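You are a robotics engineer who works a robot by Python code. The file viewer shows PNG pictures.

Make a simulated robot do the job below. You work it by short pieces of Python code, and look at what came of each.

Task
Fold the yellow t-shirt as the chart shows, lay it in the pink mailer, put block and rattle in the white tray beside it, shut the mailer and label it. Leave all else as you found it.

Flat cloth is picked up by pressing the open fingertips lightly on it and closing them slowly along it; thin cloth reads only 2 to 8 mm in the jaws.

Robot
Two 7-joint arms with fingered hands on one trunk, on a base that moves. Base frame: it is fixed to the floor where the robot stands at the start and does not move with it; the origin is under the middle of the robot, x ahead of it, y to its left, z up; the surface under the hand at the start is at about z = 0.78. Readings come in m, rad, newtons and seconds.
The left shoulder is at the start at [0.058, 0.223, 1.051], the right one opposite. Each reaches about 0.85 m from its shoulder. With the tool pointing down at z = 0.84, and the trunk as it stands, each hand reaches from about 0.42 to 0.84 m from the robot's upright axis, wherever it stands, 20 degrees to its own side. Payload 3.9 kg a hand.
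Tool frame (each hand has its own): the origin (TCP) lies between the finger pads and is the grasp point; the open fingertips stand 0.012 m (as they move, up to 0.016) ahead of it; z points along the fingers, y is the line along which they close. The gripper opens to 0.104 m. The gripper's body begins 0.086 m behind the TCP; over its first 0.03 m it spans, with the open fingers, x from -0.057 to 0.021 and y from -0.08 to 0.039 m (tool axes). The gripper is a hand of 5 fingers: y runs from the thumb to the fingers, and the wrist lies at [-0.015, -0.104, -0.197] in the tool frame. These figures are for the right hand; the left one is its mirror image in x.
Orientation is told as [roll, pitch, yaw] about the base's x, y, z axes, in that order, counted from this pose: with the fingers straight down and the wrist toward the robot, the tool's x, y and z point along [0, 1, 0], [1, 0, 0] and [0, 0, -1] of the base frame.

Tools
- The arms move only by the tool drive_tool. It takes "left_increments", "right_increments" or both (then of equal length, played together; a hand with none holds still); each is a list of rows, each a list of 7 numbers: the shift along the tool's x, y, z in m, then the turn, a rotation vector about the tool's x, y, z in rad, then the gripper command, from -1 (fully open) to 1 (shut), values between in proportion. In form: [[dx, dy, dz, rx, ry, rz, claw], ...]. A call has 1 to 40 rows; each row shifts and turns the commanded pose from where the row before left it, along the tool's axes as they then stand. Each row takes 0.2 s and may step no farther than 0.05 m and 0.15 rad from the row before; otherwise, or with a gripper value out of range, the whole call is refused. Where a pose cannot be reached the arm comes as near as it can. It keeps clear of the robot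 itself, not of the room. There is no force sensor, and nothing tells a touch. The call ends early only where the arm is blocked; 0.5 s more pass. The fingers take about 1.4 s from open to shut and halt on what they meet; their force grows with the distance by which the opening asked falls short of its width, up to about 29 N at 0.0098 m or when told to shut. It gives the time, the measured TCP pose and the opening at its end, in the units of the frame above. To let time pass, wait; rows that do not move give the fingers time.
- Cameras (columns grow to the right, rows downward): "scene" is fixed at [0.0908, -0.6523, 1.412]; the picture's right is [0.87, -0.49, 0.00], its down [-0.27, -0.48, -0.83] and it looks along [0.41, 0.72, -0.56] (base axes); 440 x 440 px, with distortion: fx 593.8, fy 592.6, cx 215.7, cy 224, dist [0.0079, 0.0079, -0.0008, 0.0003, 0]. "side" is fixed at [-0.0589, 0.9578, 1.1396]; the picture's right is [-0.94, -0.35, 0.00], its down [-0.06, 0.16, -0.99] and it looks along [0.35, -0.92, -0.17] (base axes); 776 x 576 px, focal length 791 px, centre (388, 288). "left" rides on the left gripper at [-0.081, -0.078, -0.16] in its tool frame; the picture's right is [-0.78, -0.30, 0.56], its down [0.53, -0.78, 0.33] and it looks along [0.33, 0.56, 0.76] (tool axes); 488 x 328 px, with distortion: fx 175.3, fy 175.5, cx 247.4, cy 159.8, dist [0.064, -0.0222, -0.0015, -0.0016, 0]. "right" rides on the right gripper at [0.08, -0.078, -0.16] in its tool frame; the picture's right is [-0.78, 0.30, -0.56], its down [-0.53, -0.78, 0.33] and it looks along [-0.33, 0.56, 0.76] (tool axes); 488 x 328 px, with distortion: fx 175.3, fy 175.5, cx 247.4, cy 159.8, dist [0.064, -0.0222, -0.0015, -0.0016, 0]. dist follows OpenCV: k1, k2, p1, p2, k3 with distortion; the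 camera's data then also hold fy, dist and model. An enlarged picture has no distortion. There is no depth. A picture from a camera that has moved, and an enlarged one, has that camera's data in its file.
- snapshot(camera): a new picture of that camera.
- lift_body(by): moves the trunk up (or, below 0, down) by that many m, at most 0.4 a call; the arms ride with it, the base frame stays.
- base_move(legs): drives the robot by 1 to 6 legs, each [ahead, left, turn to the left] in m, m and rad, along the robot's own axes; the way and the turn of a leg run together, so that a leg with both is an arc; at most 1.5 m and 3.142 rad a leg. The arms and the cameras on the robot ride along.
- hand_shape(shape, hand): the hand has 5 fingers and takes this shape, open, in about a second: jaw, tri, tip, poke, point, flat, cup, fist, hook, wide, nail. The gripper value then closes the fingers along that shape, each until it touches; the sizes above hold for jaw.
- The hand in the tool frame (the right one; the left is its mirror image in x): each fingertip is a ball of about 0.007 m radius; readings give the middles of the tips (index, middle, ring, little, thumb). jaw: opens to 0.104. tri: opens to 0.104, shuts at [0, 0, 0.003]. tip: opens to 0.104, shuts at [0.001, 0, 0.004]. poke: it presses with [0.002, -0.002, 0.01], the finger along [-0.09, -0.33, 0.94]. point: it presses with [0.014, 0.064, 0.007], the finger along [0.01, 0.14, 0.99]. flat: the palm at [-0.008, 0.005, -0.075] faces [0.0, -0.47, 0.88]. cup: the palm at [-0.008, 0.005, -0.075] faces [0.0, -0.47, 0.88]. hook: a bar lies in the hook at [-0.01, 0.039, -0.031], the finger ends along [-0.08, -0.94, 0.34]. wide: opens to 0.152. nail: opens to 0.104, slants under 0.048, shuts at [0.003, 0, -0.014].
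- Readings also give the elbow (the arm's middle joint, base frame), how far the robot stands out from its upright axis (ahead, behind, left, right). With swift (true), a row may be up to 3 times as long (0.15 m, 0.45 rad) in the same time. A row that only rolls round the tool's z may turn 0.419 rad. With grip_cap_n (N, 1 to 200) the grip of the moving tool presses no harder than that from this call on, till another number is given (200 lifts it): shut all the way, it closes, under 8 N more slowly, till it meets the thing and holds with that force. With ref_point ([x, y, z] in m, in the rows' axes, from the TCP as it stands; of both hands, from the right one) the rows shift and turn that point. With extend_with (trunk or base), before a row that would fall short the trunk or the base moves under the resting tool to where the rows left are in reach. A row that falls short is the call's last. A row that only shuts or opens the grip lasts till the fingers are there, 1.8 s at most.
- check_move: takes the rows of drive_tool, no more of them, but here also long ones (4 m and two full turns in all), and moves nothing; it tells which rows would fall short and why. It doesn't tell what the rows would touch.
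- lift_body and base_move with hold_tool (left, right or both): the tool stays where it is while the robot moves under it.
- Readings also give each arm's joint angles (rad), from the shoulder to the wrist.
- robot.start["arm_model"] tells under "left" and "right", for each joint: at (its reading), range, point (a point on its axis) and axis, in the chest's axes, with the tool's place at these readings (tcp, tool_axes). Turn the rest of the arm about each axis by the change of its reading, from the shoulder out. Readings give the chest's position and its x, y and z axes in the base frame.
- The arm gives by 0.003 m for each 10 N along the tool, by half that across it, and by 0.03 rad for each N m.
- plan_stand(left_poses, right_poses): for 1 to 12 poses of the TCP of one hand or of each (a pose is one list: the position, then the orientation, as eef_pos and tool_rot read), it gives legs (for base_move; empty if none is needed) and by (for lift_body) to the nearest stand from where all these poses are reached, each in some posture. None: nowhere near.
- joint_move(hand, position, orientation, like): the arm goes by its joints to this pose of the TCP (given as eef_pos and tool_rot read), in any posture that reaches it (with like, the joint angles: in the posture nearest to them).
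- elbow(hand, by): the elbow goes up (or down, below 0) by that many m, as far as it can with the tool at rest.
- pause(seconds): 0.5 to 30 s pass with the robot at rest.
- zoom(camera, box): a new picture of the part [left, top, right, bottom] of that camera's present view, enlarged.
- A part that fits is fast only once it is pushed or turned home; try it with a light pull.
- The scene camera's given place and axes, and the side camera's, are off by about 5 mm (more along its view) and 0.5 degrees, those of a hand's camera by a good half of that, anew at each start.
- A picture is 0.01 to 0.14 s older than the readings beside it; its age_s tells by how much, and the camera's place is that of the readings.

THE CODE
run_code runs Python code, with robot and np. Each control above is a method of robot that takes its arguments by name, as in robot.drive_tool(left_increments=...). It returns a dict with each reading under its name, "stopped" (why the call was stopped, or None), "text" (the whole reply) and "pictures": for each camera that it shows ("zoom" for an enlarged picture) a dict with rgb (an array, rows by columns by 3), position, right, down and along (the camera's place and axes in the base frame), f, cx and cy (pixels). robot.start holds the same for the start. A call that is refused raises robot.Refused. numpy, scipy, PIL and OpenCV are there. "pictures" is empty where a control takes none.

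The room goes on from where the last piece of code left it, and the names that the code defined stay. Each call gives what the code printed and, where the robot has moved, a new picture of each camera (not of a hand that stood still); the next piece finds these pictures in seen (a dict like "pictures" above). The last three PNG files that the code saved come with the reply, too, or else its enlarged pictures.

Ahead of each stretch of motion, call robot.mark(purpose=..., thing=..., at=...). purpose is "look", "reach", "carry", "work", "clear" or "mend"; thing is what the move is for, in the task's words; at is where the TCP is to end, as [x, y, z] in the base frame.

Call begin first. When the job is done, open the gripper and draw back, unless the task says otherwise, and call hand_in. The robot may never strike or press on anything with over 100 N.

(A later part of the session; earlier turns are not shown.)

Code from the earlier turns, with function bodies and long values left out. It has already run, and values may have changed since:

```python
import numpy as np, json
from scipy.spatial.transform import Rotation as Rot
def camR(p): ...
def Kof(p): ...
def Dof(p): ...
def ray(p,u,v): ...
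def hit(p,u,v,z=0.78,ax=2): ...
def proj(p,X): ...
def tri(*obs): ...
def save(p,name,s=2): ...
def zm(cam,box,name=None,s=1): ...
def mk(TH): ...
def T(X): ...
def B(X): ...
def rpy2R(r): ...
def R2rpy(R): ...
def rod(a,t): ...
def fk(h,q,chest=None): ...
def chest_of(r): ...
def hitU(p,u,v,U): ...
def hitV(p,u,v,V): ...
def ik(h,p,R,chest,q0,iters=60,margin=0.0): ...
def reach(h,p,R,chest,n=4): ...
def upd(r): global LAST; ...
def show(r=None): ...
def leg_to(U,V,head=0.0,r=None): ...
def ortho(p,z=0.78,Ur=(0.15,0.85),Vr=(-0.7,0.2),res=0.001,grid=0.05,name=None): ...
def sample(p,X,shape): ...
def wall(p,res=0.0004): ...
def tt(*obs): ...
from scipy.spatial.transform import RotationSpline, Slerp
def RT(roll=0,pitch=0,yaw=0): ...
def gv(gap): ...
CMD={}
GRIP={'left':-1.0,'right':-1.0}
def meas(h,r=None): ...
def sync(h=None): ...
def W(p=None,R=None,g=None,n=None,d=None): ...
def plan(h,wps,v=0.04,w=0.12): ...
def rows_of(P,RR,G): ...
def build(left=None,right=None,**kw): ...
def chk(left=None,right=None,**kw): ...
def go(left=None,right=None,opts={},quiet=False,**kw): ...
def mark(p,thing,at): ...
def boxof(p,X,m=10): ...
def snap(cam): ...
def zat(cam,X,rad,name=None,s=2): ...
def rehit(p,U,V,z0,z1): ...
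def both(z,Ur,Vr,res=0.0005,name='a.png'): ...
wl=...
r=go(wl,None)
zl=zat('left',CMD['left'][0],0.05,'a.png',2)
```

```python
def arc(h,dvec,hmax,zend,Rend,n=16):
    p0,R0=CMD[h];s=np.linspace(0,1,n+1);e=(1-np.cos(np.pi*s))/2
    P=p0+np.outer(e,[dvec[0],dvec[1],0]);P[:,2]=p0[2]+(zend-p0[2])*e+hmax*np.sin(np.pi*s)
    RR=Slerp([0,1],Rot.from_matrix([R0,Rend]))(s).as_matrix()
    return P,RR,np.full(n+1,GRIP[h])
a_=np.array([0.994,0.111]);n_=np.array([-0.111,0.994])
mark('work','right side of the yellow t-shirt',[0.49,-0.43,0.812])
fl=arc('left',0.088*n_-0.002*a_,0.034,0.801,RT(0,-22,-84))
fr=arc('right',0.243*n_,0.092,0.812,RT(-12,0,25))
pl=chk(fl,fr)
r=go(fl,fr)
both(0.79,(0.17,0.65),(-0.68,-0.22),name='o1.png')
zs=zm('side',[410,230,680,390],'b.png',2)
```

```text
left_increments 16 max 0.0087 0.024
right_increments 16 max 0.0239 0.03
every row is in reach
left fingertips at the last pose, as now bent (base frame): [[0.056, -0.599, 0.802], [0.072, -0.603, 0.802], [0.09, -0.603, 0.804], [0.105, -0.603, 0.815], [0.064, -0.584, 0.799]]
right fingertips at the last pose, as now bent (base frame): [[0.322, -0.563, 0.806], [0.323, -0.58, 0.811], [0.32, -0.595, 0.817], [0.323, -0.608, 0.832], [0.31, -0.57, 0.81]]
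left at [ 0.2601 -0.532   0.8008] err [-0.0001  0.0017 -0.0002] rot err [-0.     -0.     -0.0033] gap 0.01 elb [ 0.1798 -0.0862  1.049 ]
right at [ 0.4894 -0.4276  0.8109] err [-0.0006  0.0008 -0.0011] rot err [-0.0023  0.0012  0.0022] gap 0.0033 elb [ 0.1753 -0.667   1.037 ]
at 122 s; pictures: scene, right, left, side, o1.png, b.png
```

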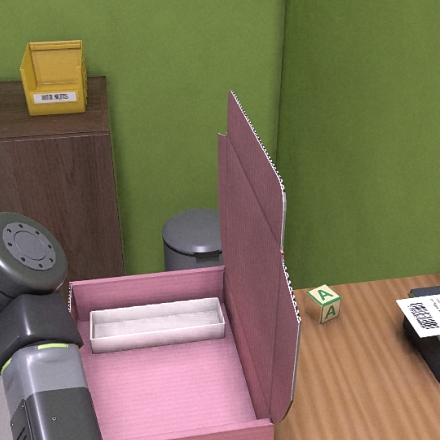

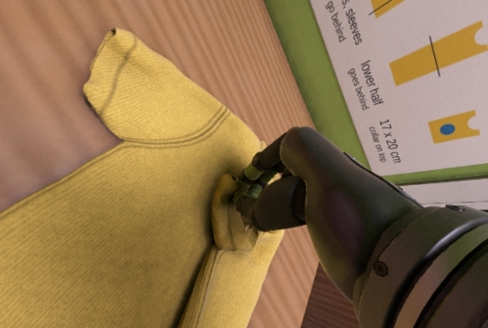

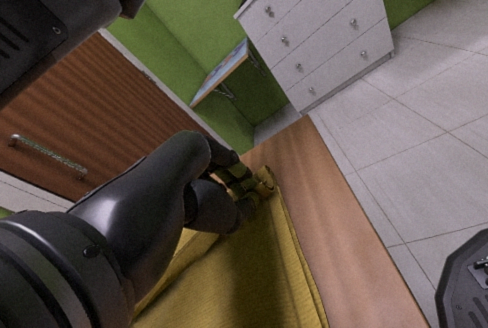

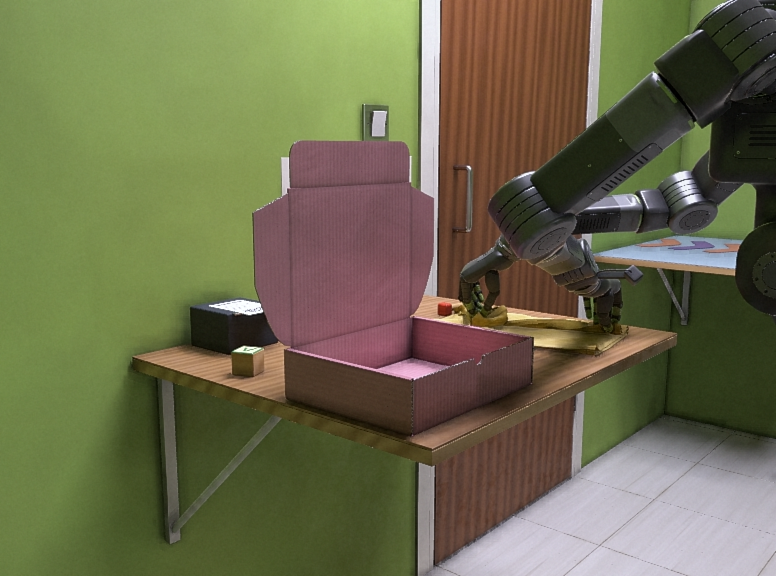

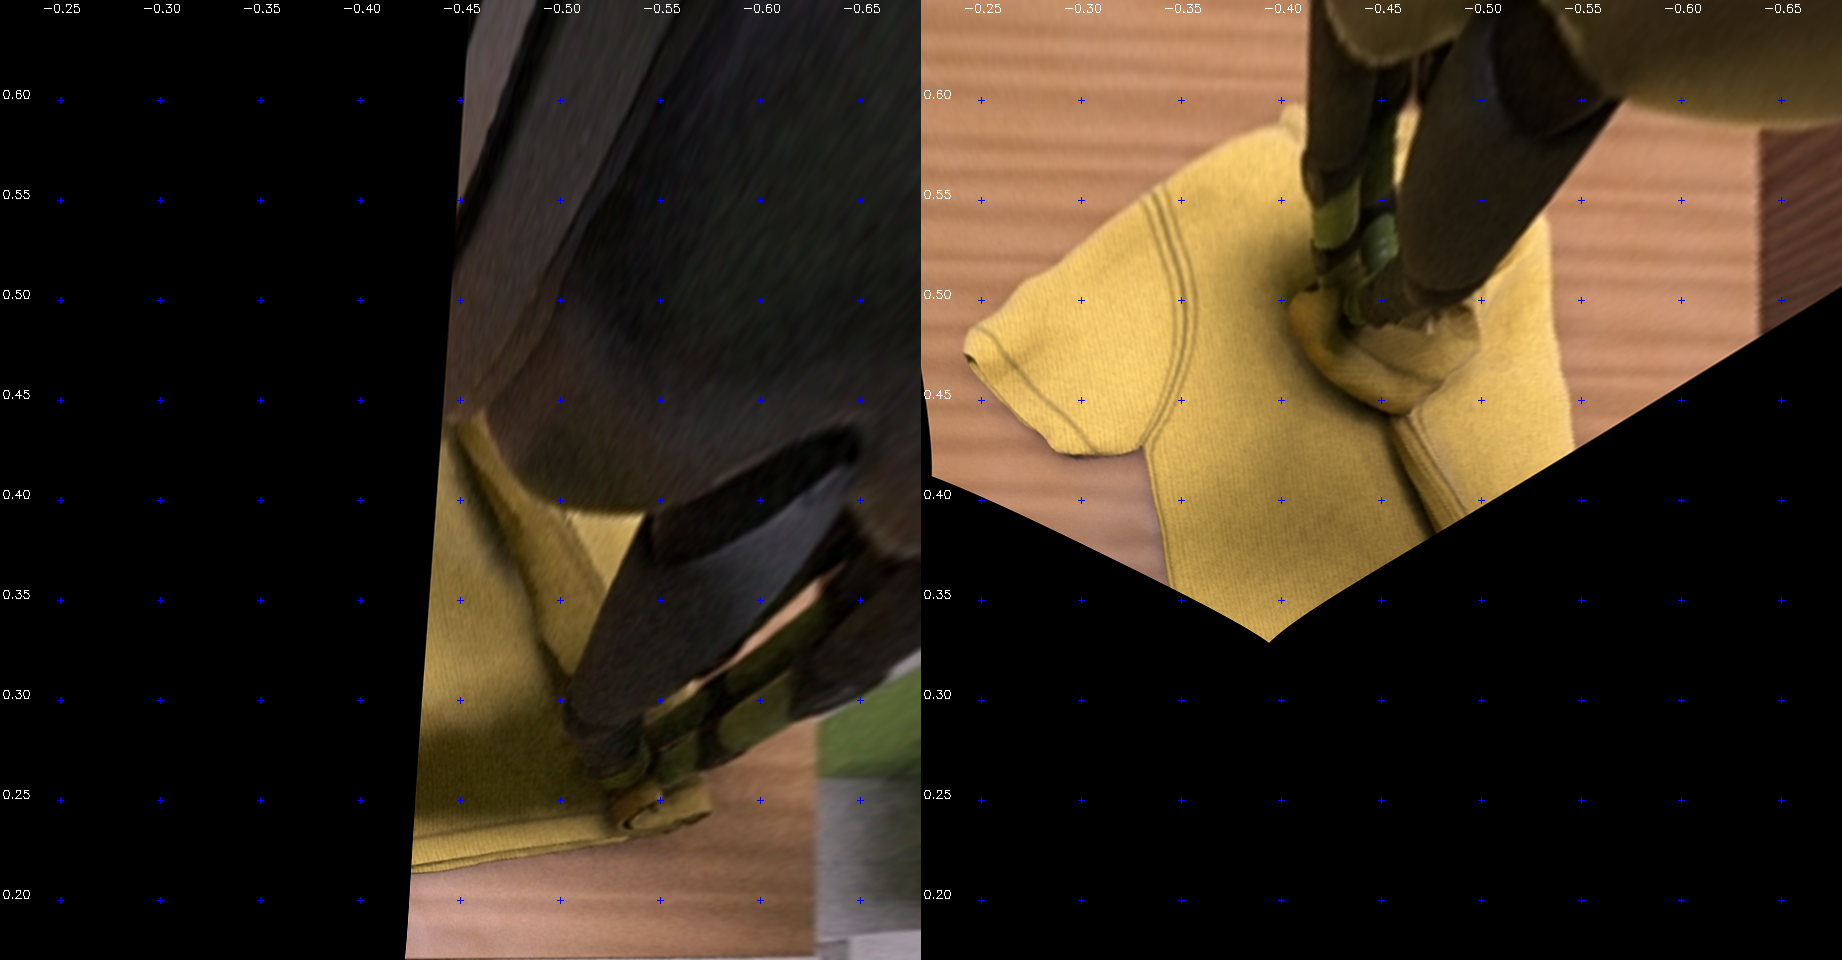

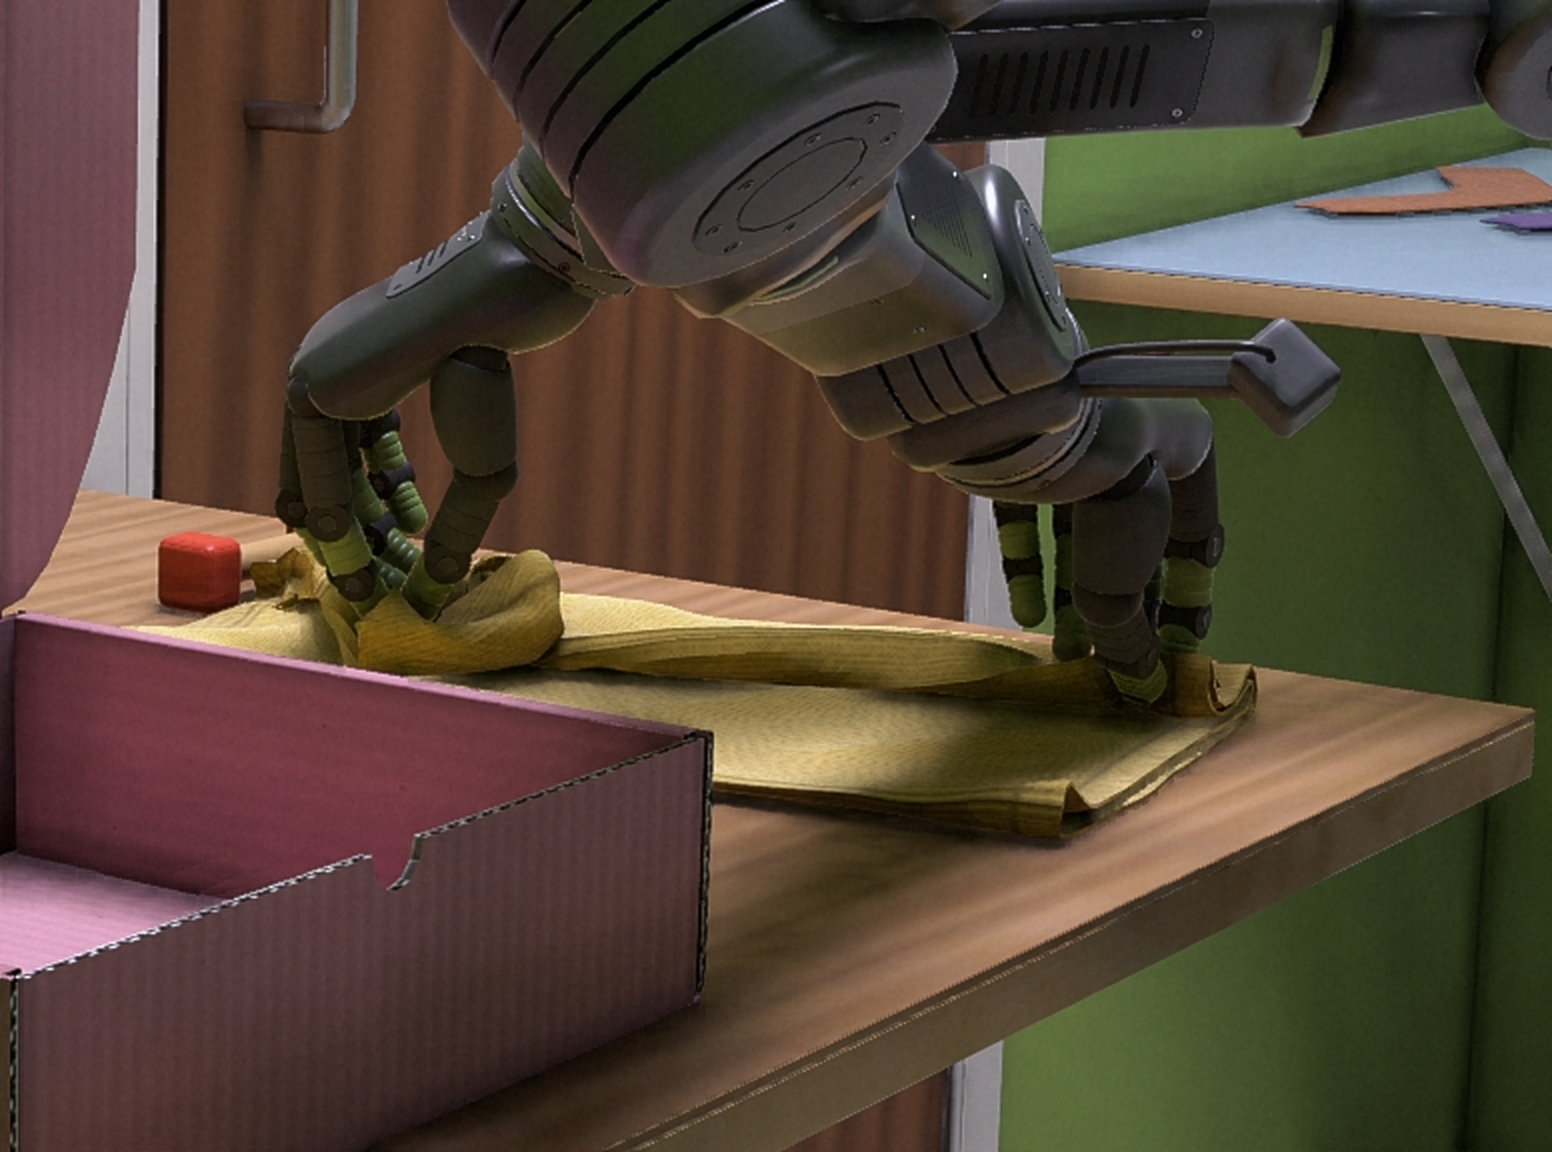

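```python
zr=zm('right',[170,150,310,328],'a.png',3)
zl=zm('left',[215,140,335,260],'c.png',2)
print('hem L',T(hit(zs,1063/2,836/2,0.781))-[0.010,-0.014,0],'hem R fold',T(hit(zs,1255/2,700/2,0.782))-[0.010,-0.014,0])
print('prev hem L (0.219,-0.351):',T(hit(zs,1010/2,852/2,0.781))-[0.010,-0.014,0])
p=seen['right']
for uv,z in [((122,140),0.787),((0,212),0.787),((284,231),0.792),((247,326),0.792),((213,247),0.80),((179,326),0.79)]: print(uv,T(hit(p,*uv,z)))
```

```text
hem L [ 0.2156 -0.3809  0.781 ] hem R fold [ 0.2471 -0.593   0.782 ]
prev hem L (0.219,-0.351): [ 0.2192 -0.3527  0.781 ]
(122, 140) [ 0.4273 -0.3294  0.787 ]
(0, 212) [ 0.3566 -0.3436  0.787 ]
(284, 231) [ 0.5396 -0.5299  0.792 ]
(247, 326) [ 0.426  -0.5448  0.792 ]
(213, 247) [ 0.4357 -0.4504  0.8   ]
(179, 326) [ 0.385  -0.4786  0.79  ]
at 122 s; pictures: a.png, c.png
```

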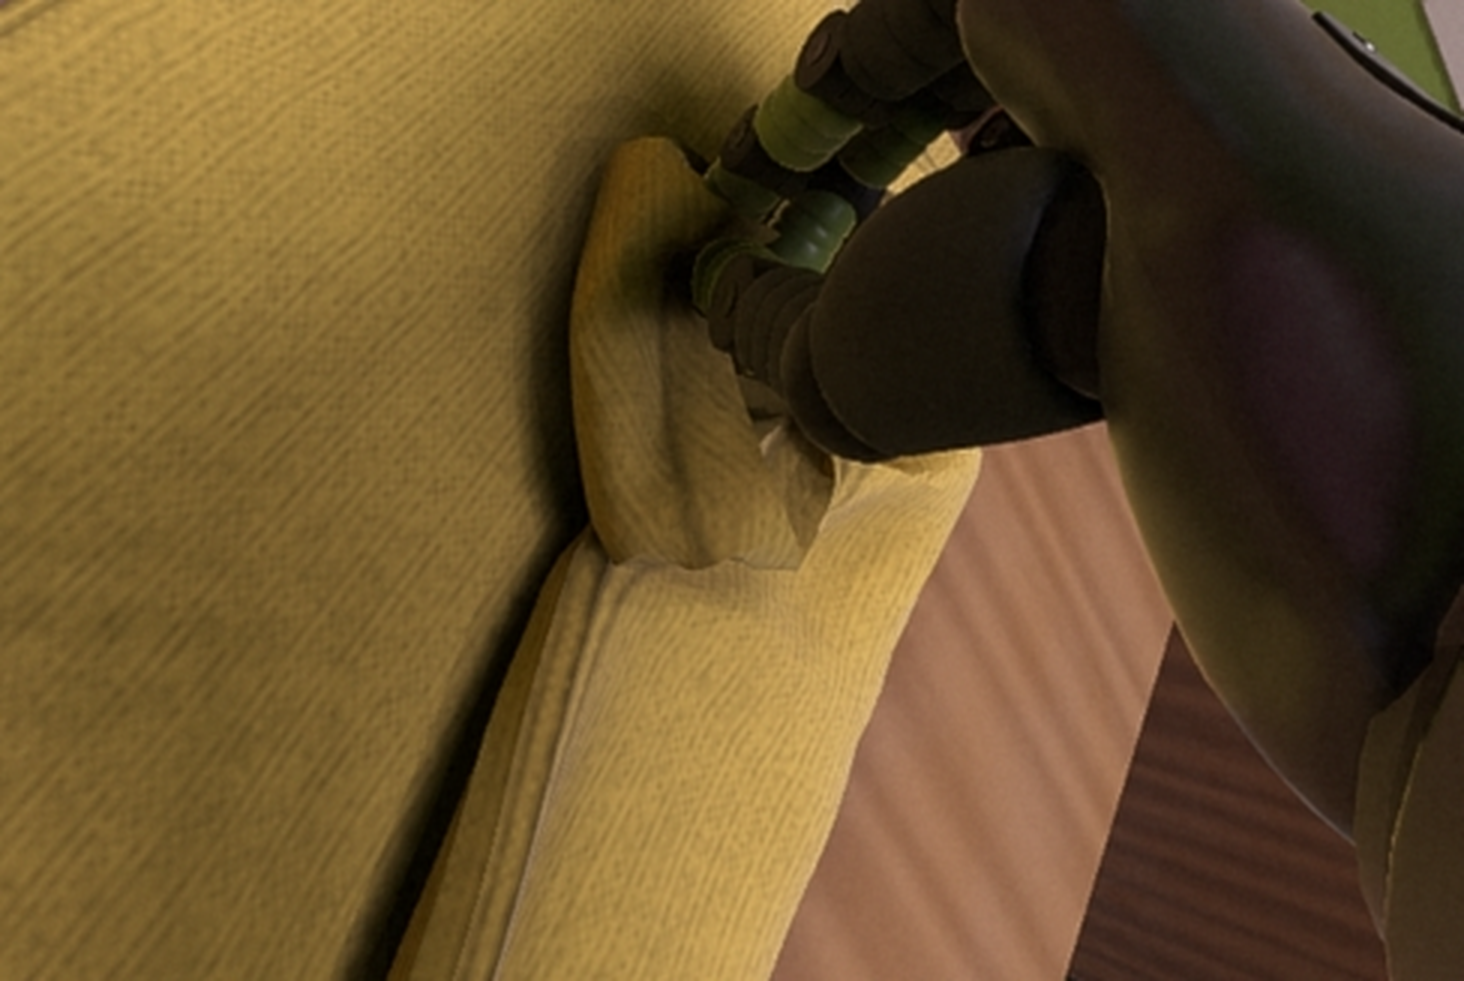

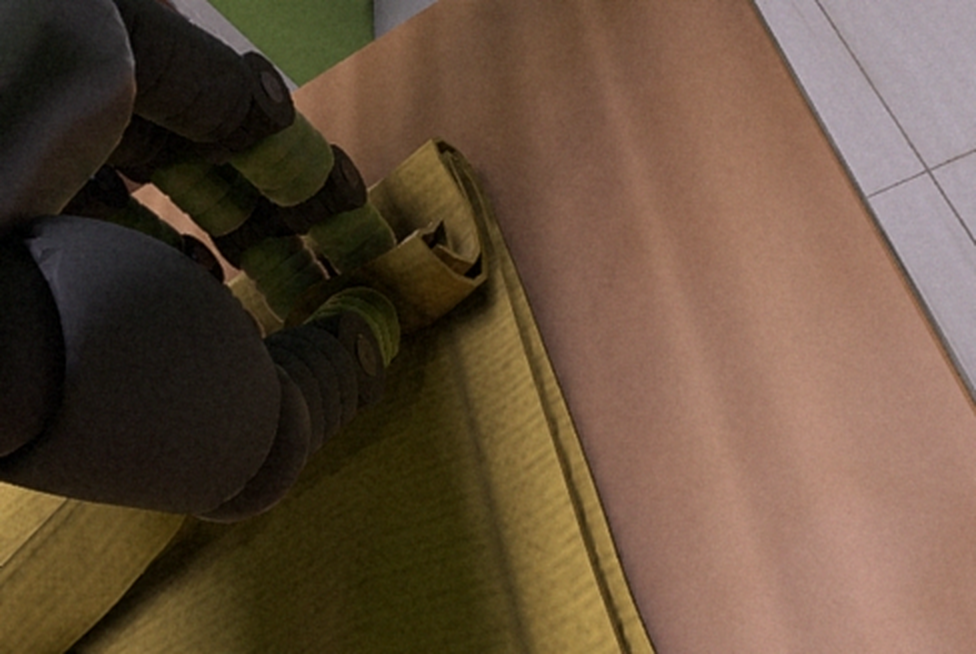

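```python
n2=np.array([-0.22,0.975])
fl=arc('left',-0.028*n2,0.012,0.80,RT(0,-25,-80),n=7)
fr=arc('right',-0.02*n2,0.025,0.815,RT(-30,0,35),n=7)
pl=chk(fl,fr)
r=go(fl,fr)
def side_pt(z_,u,v,z=0.781,s=2): return T(hit(z_,u/s,v/s,z))-[0.010,-0.014,0]
both(0.79,(0.17,0.65),(-0.68,-0.22),name='o1.png')
zs=zm('side',[410,230,680,390],'b.png',2)
```

```text
left_increments 7 max 0.0062 0.012
right_increments 7 max 0.011 0.051
every row is in reach
left fingertips at the last pose, as now bent (base frame): [[0.053, -0.627, 0.801], [0.07, -0.629, 0.801], [0.087, -0.628, 0.803], [0.102, -0.627, 0.814], [0.06, -0.612, 0.797]]
right fingertips at the last pose, as now bent (base frame): [[0.319, -0.584, 0.808], [0.322, -0.597, 0.818], [0.321, -0.611, 0.828], [0.325, -0.618, 0.846], [0.307, -0.591, 0.813]]
left at [ 0.2659 -0.5597  0.8001] err [-0.0005  0.0013  0.0001] rot err [ 0.0021 -0.0042 -0.0081] gap 0.01 elb [ 0.1635 -0.1059  1.027 ]
right at [ 0.4935 -0.4475  0.8148] err [-0.001   0.0005 -0.0002] rot err [-0.0015  0.0014  0.0057] gap 0.0033 elb [ 0.1752 -0.6756  1.039 ]
at 124 s; pictures: scene, right, left, side, o1.png, b.png
```

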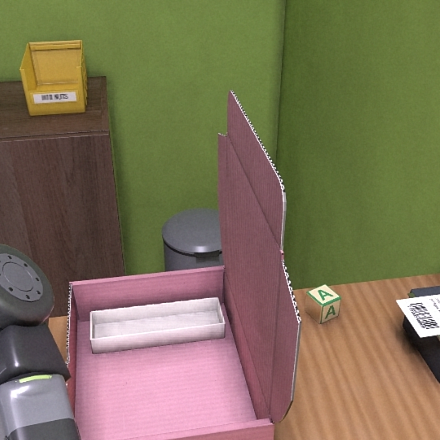

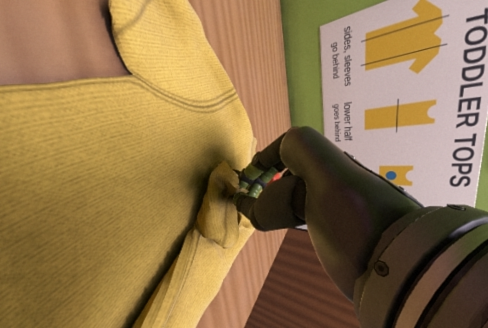

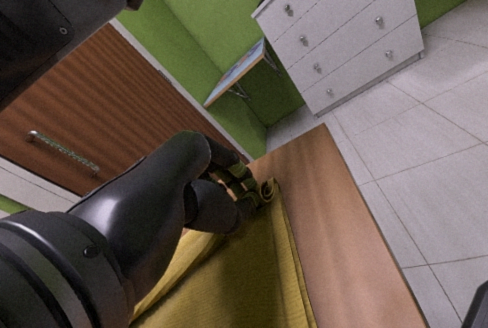

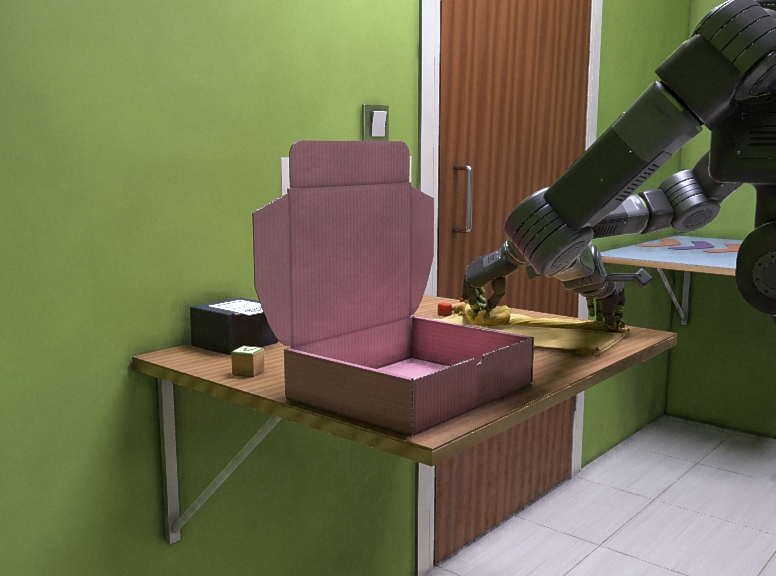

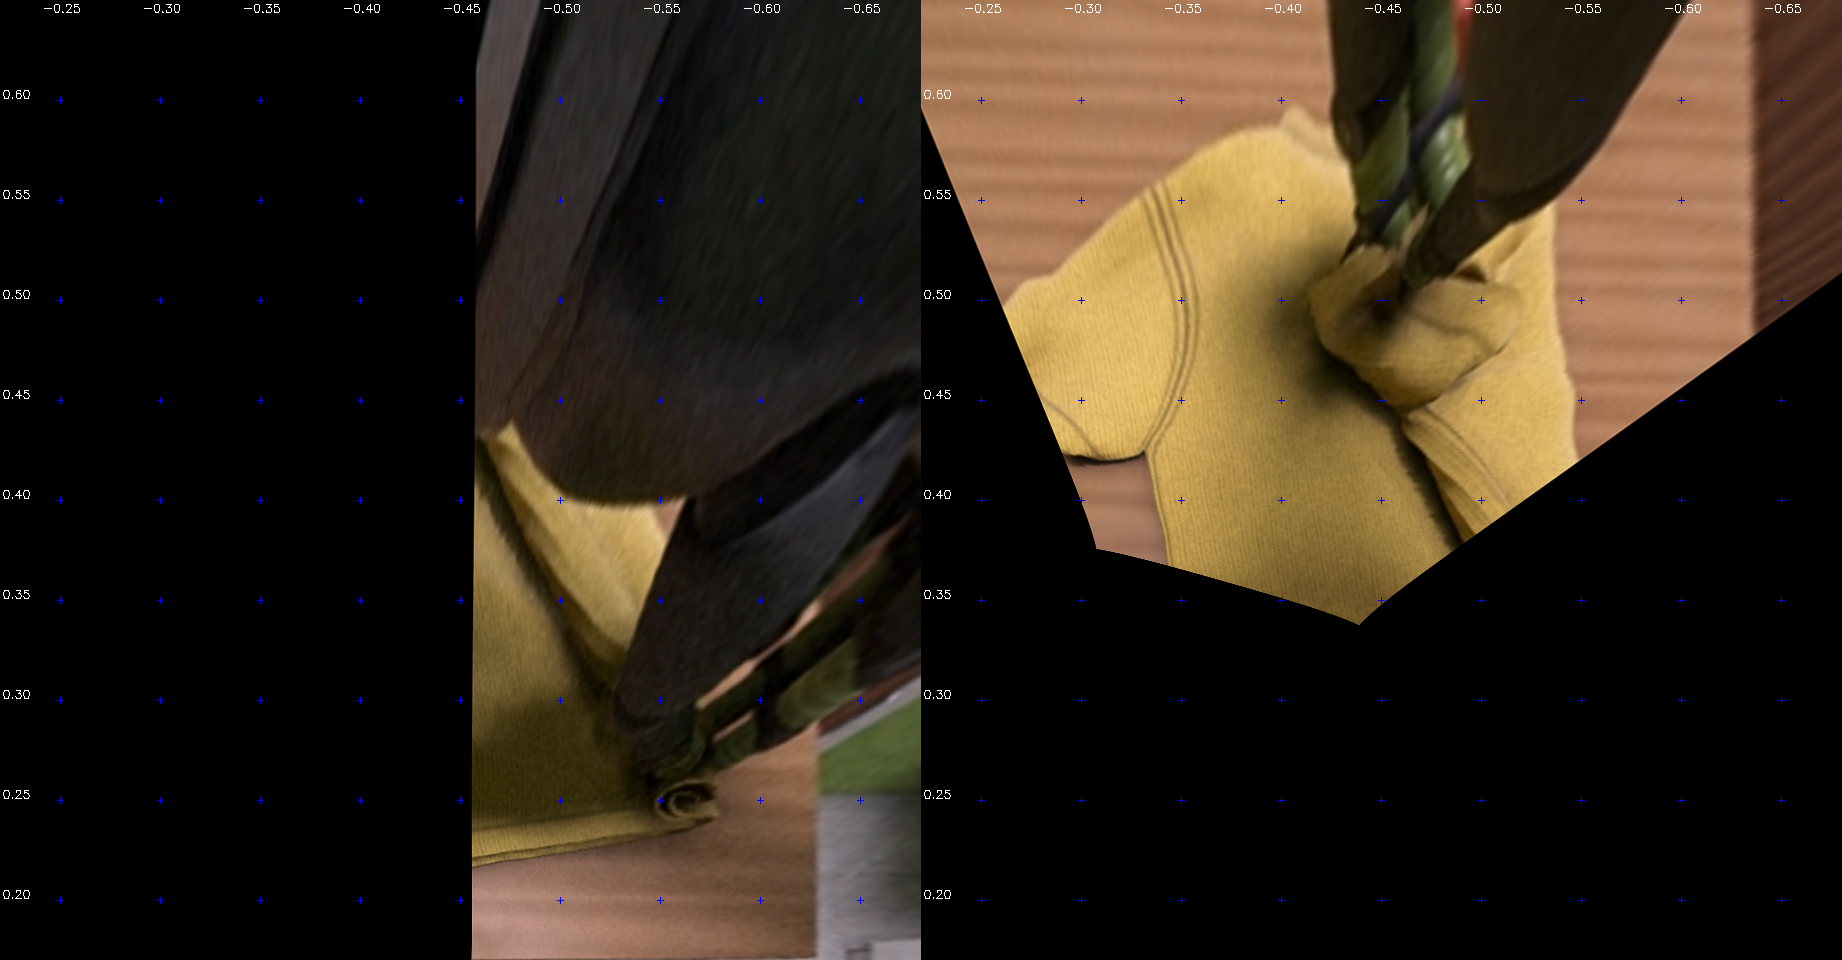

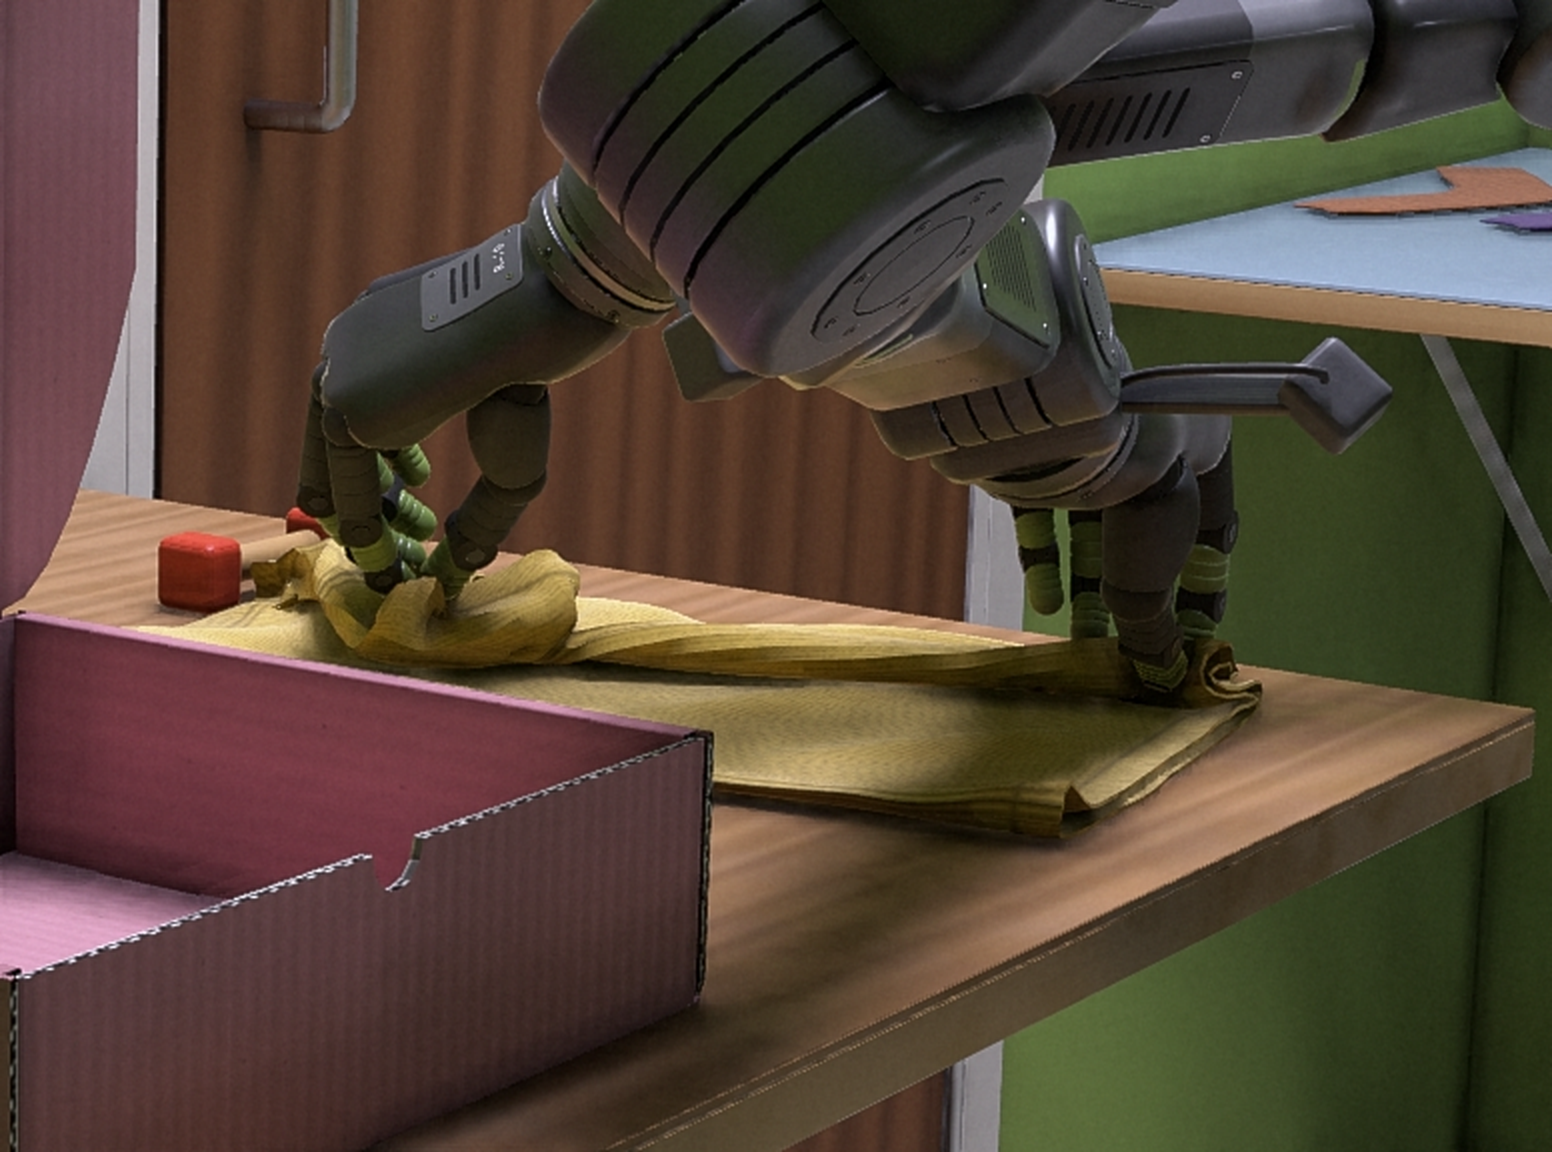

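```python
p0=CMD['left'][0];nn=np.r_[n2,0]
wl=[W(p0+0.015*nn+[0,0,0.006],n=2),W(p0+0.034*nn+[0,0,0.001],RT(0,-32,-79),n=3),W(g=gv(0.022),n=3),W(p0+0.075*nn+[0,0,0.008],n=4),W(p0+0.10*nn+[0,0,0.05],n=3),W([0.25,-0.39,0.90],RT(0,0,-75),gv(0.034),n=5)]
pl=chk(wl,None)
r=go(wl,None)
both(0.79,(0.17,0.65),(-0.68,-0.22),name='o1.png')
zs=zm('side',[410,230,680,390],'b.png',2)
```

```text
left_increments 20 max 0.02 0.113
every row is in reach
left fingertips at the last pose, as now bent (base frame): [[0.097, -0.461, 0.896], [0.114, -0.461, 0.896], [0.131, -0.46, 0.899], [0.146, -0.463, 0.912], [0.103, -0.445, 0.899]]
left at [ 0.2507 -0.3887  0.8989] err [ 0.0007  0.0013 -0.0011] rot err [-0.0024  0.0014 -0.0074] gap 0.0314 elb [0.1511 0.0055 1.076 ]
at 130 s; pictures: scene, left, side, o1.png, b.png
```

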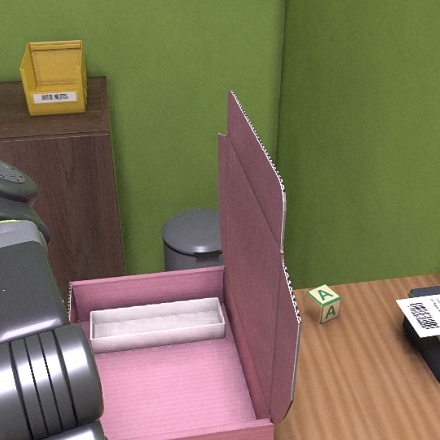

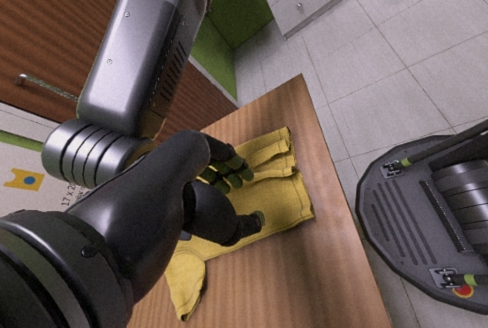

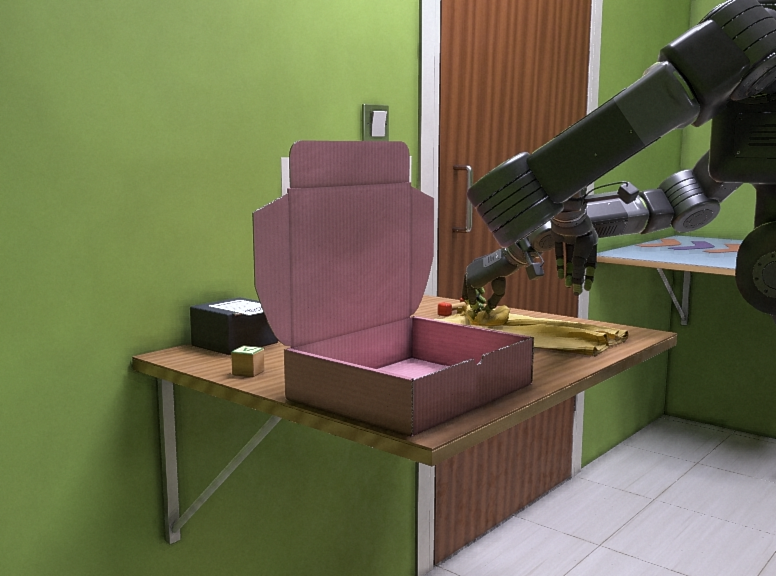

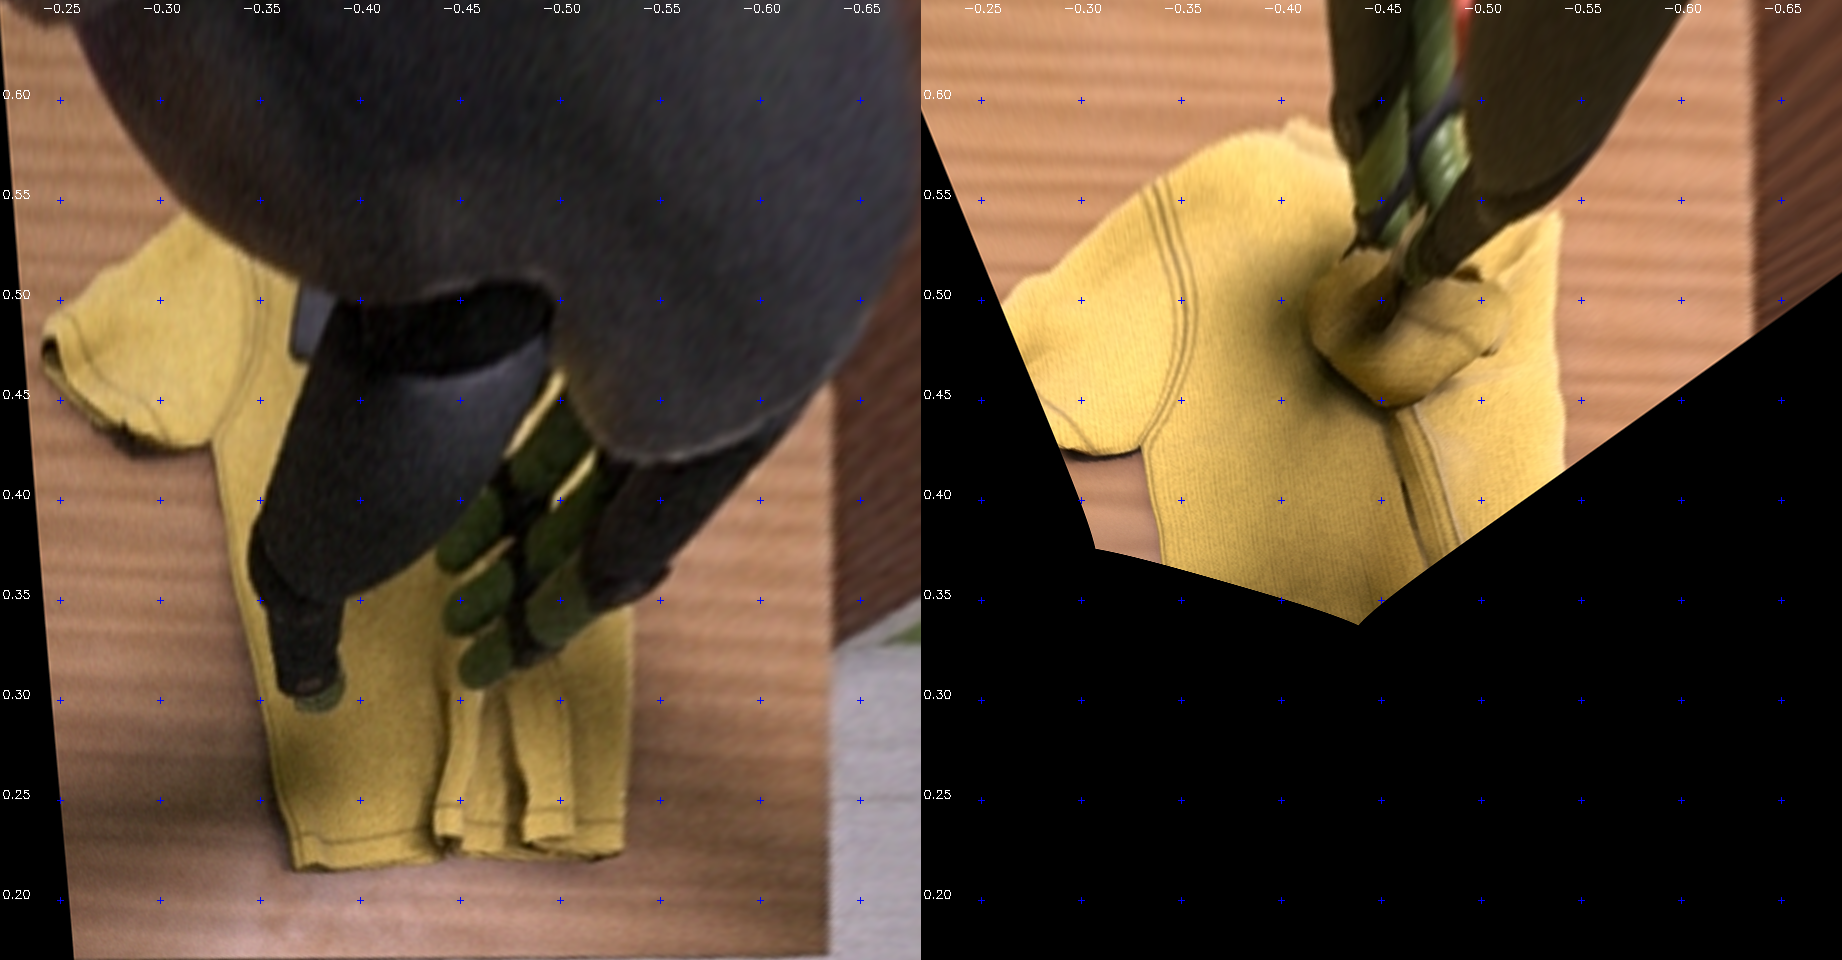

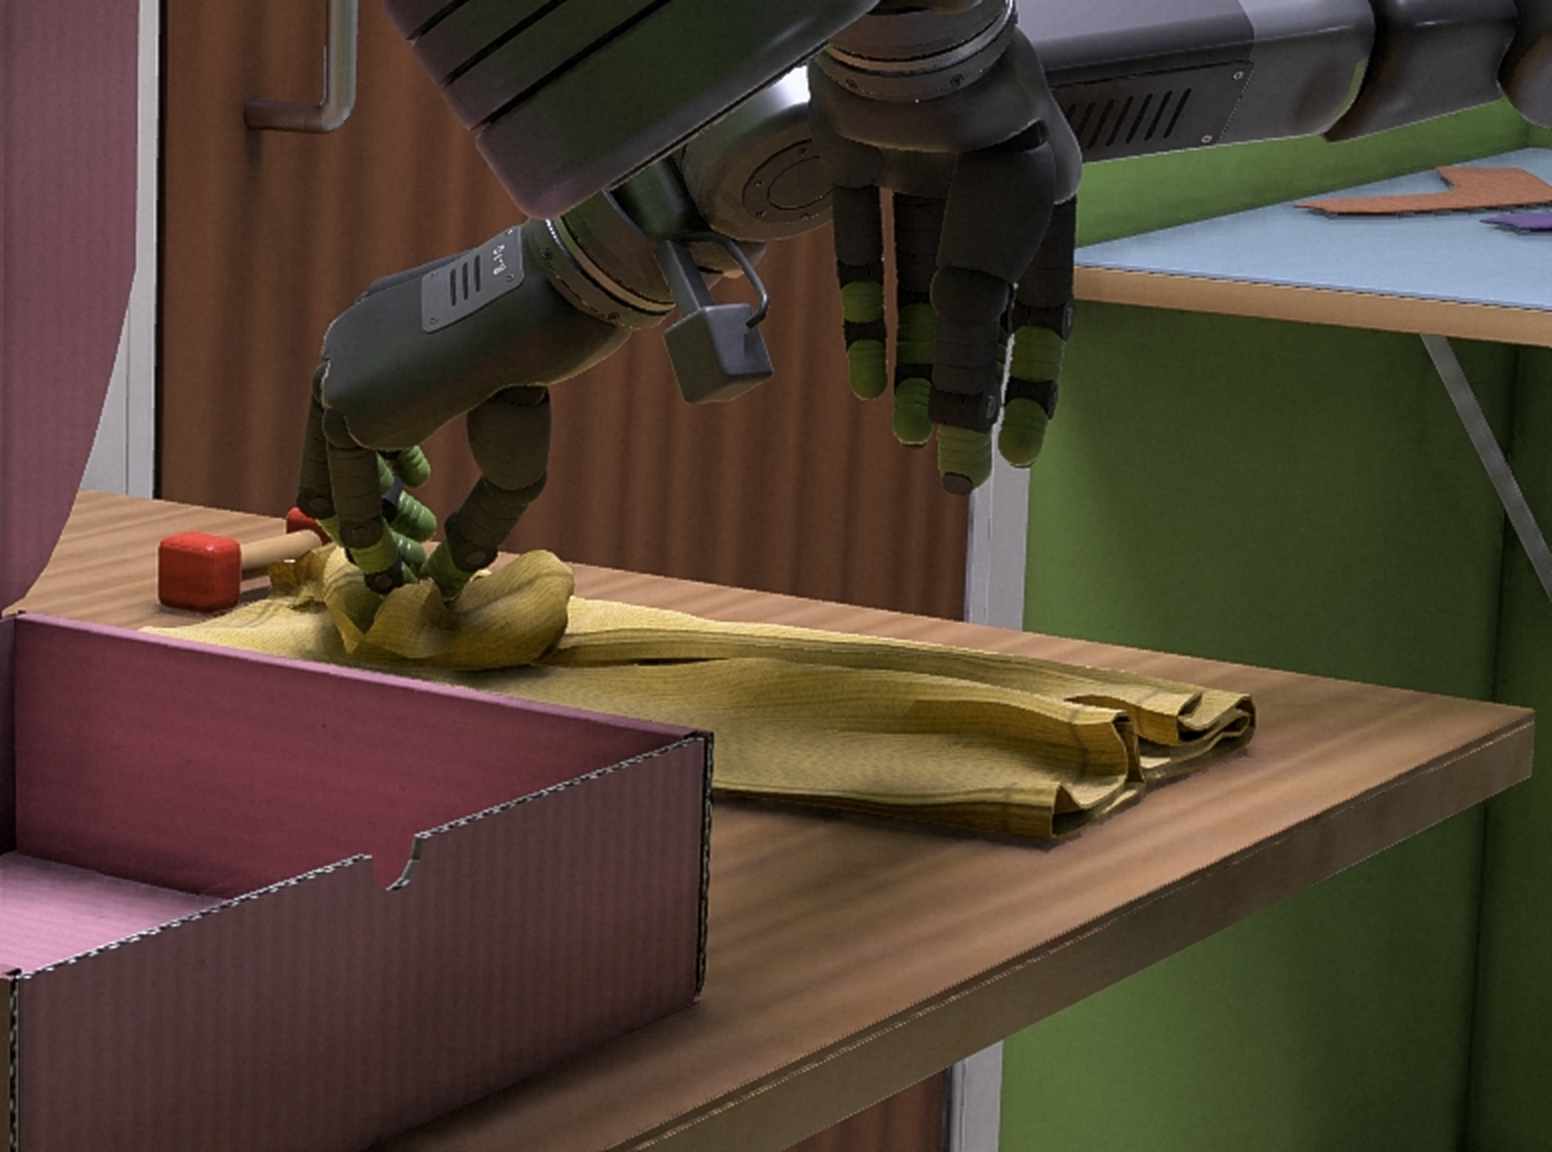

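```python
sync('left')
mark('mend','hem of the yellow t-shirt',[0.25,-0.446,0.792])
wl=[W([0.25,-0.445,0.83],RT(0,0,-86),gv(0.042),n=4),W([0.25,-0.445,0.7925],n=4),W(g=gv(0.082),n=6),W([0.25,-0.445,0.83],n=3),W([0.255,-0.47,0.87],RT(0,0,-84),gv(0.04),n=3)]
r=go(wl,None)
both(0.79,(0.17,0.65),(-0.68,-0.22),name='o1.png')
zs=zm('side',[410,230,680,390],'b.png',2)
zl=zat('left',[0.25,-0.48,0.79],0.1,'c.png',2)
```

```text
left at [ 0.2553 -0.4696  0.8701] err [0.0003 0.0004 0.0001] rot err [ 0.      0.     -0.0013] gap 0.0407 elb [ 0.1798 -0.0713  1.056 ]
at 136 s; pictures: scene, left, side, o1.png, b.png, c.png
```

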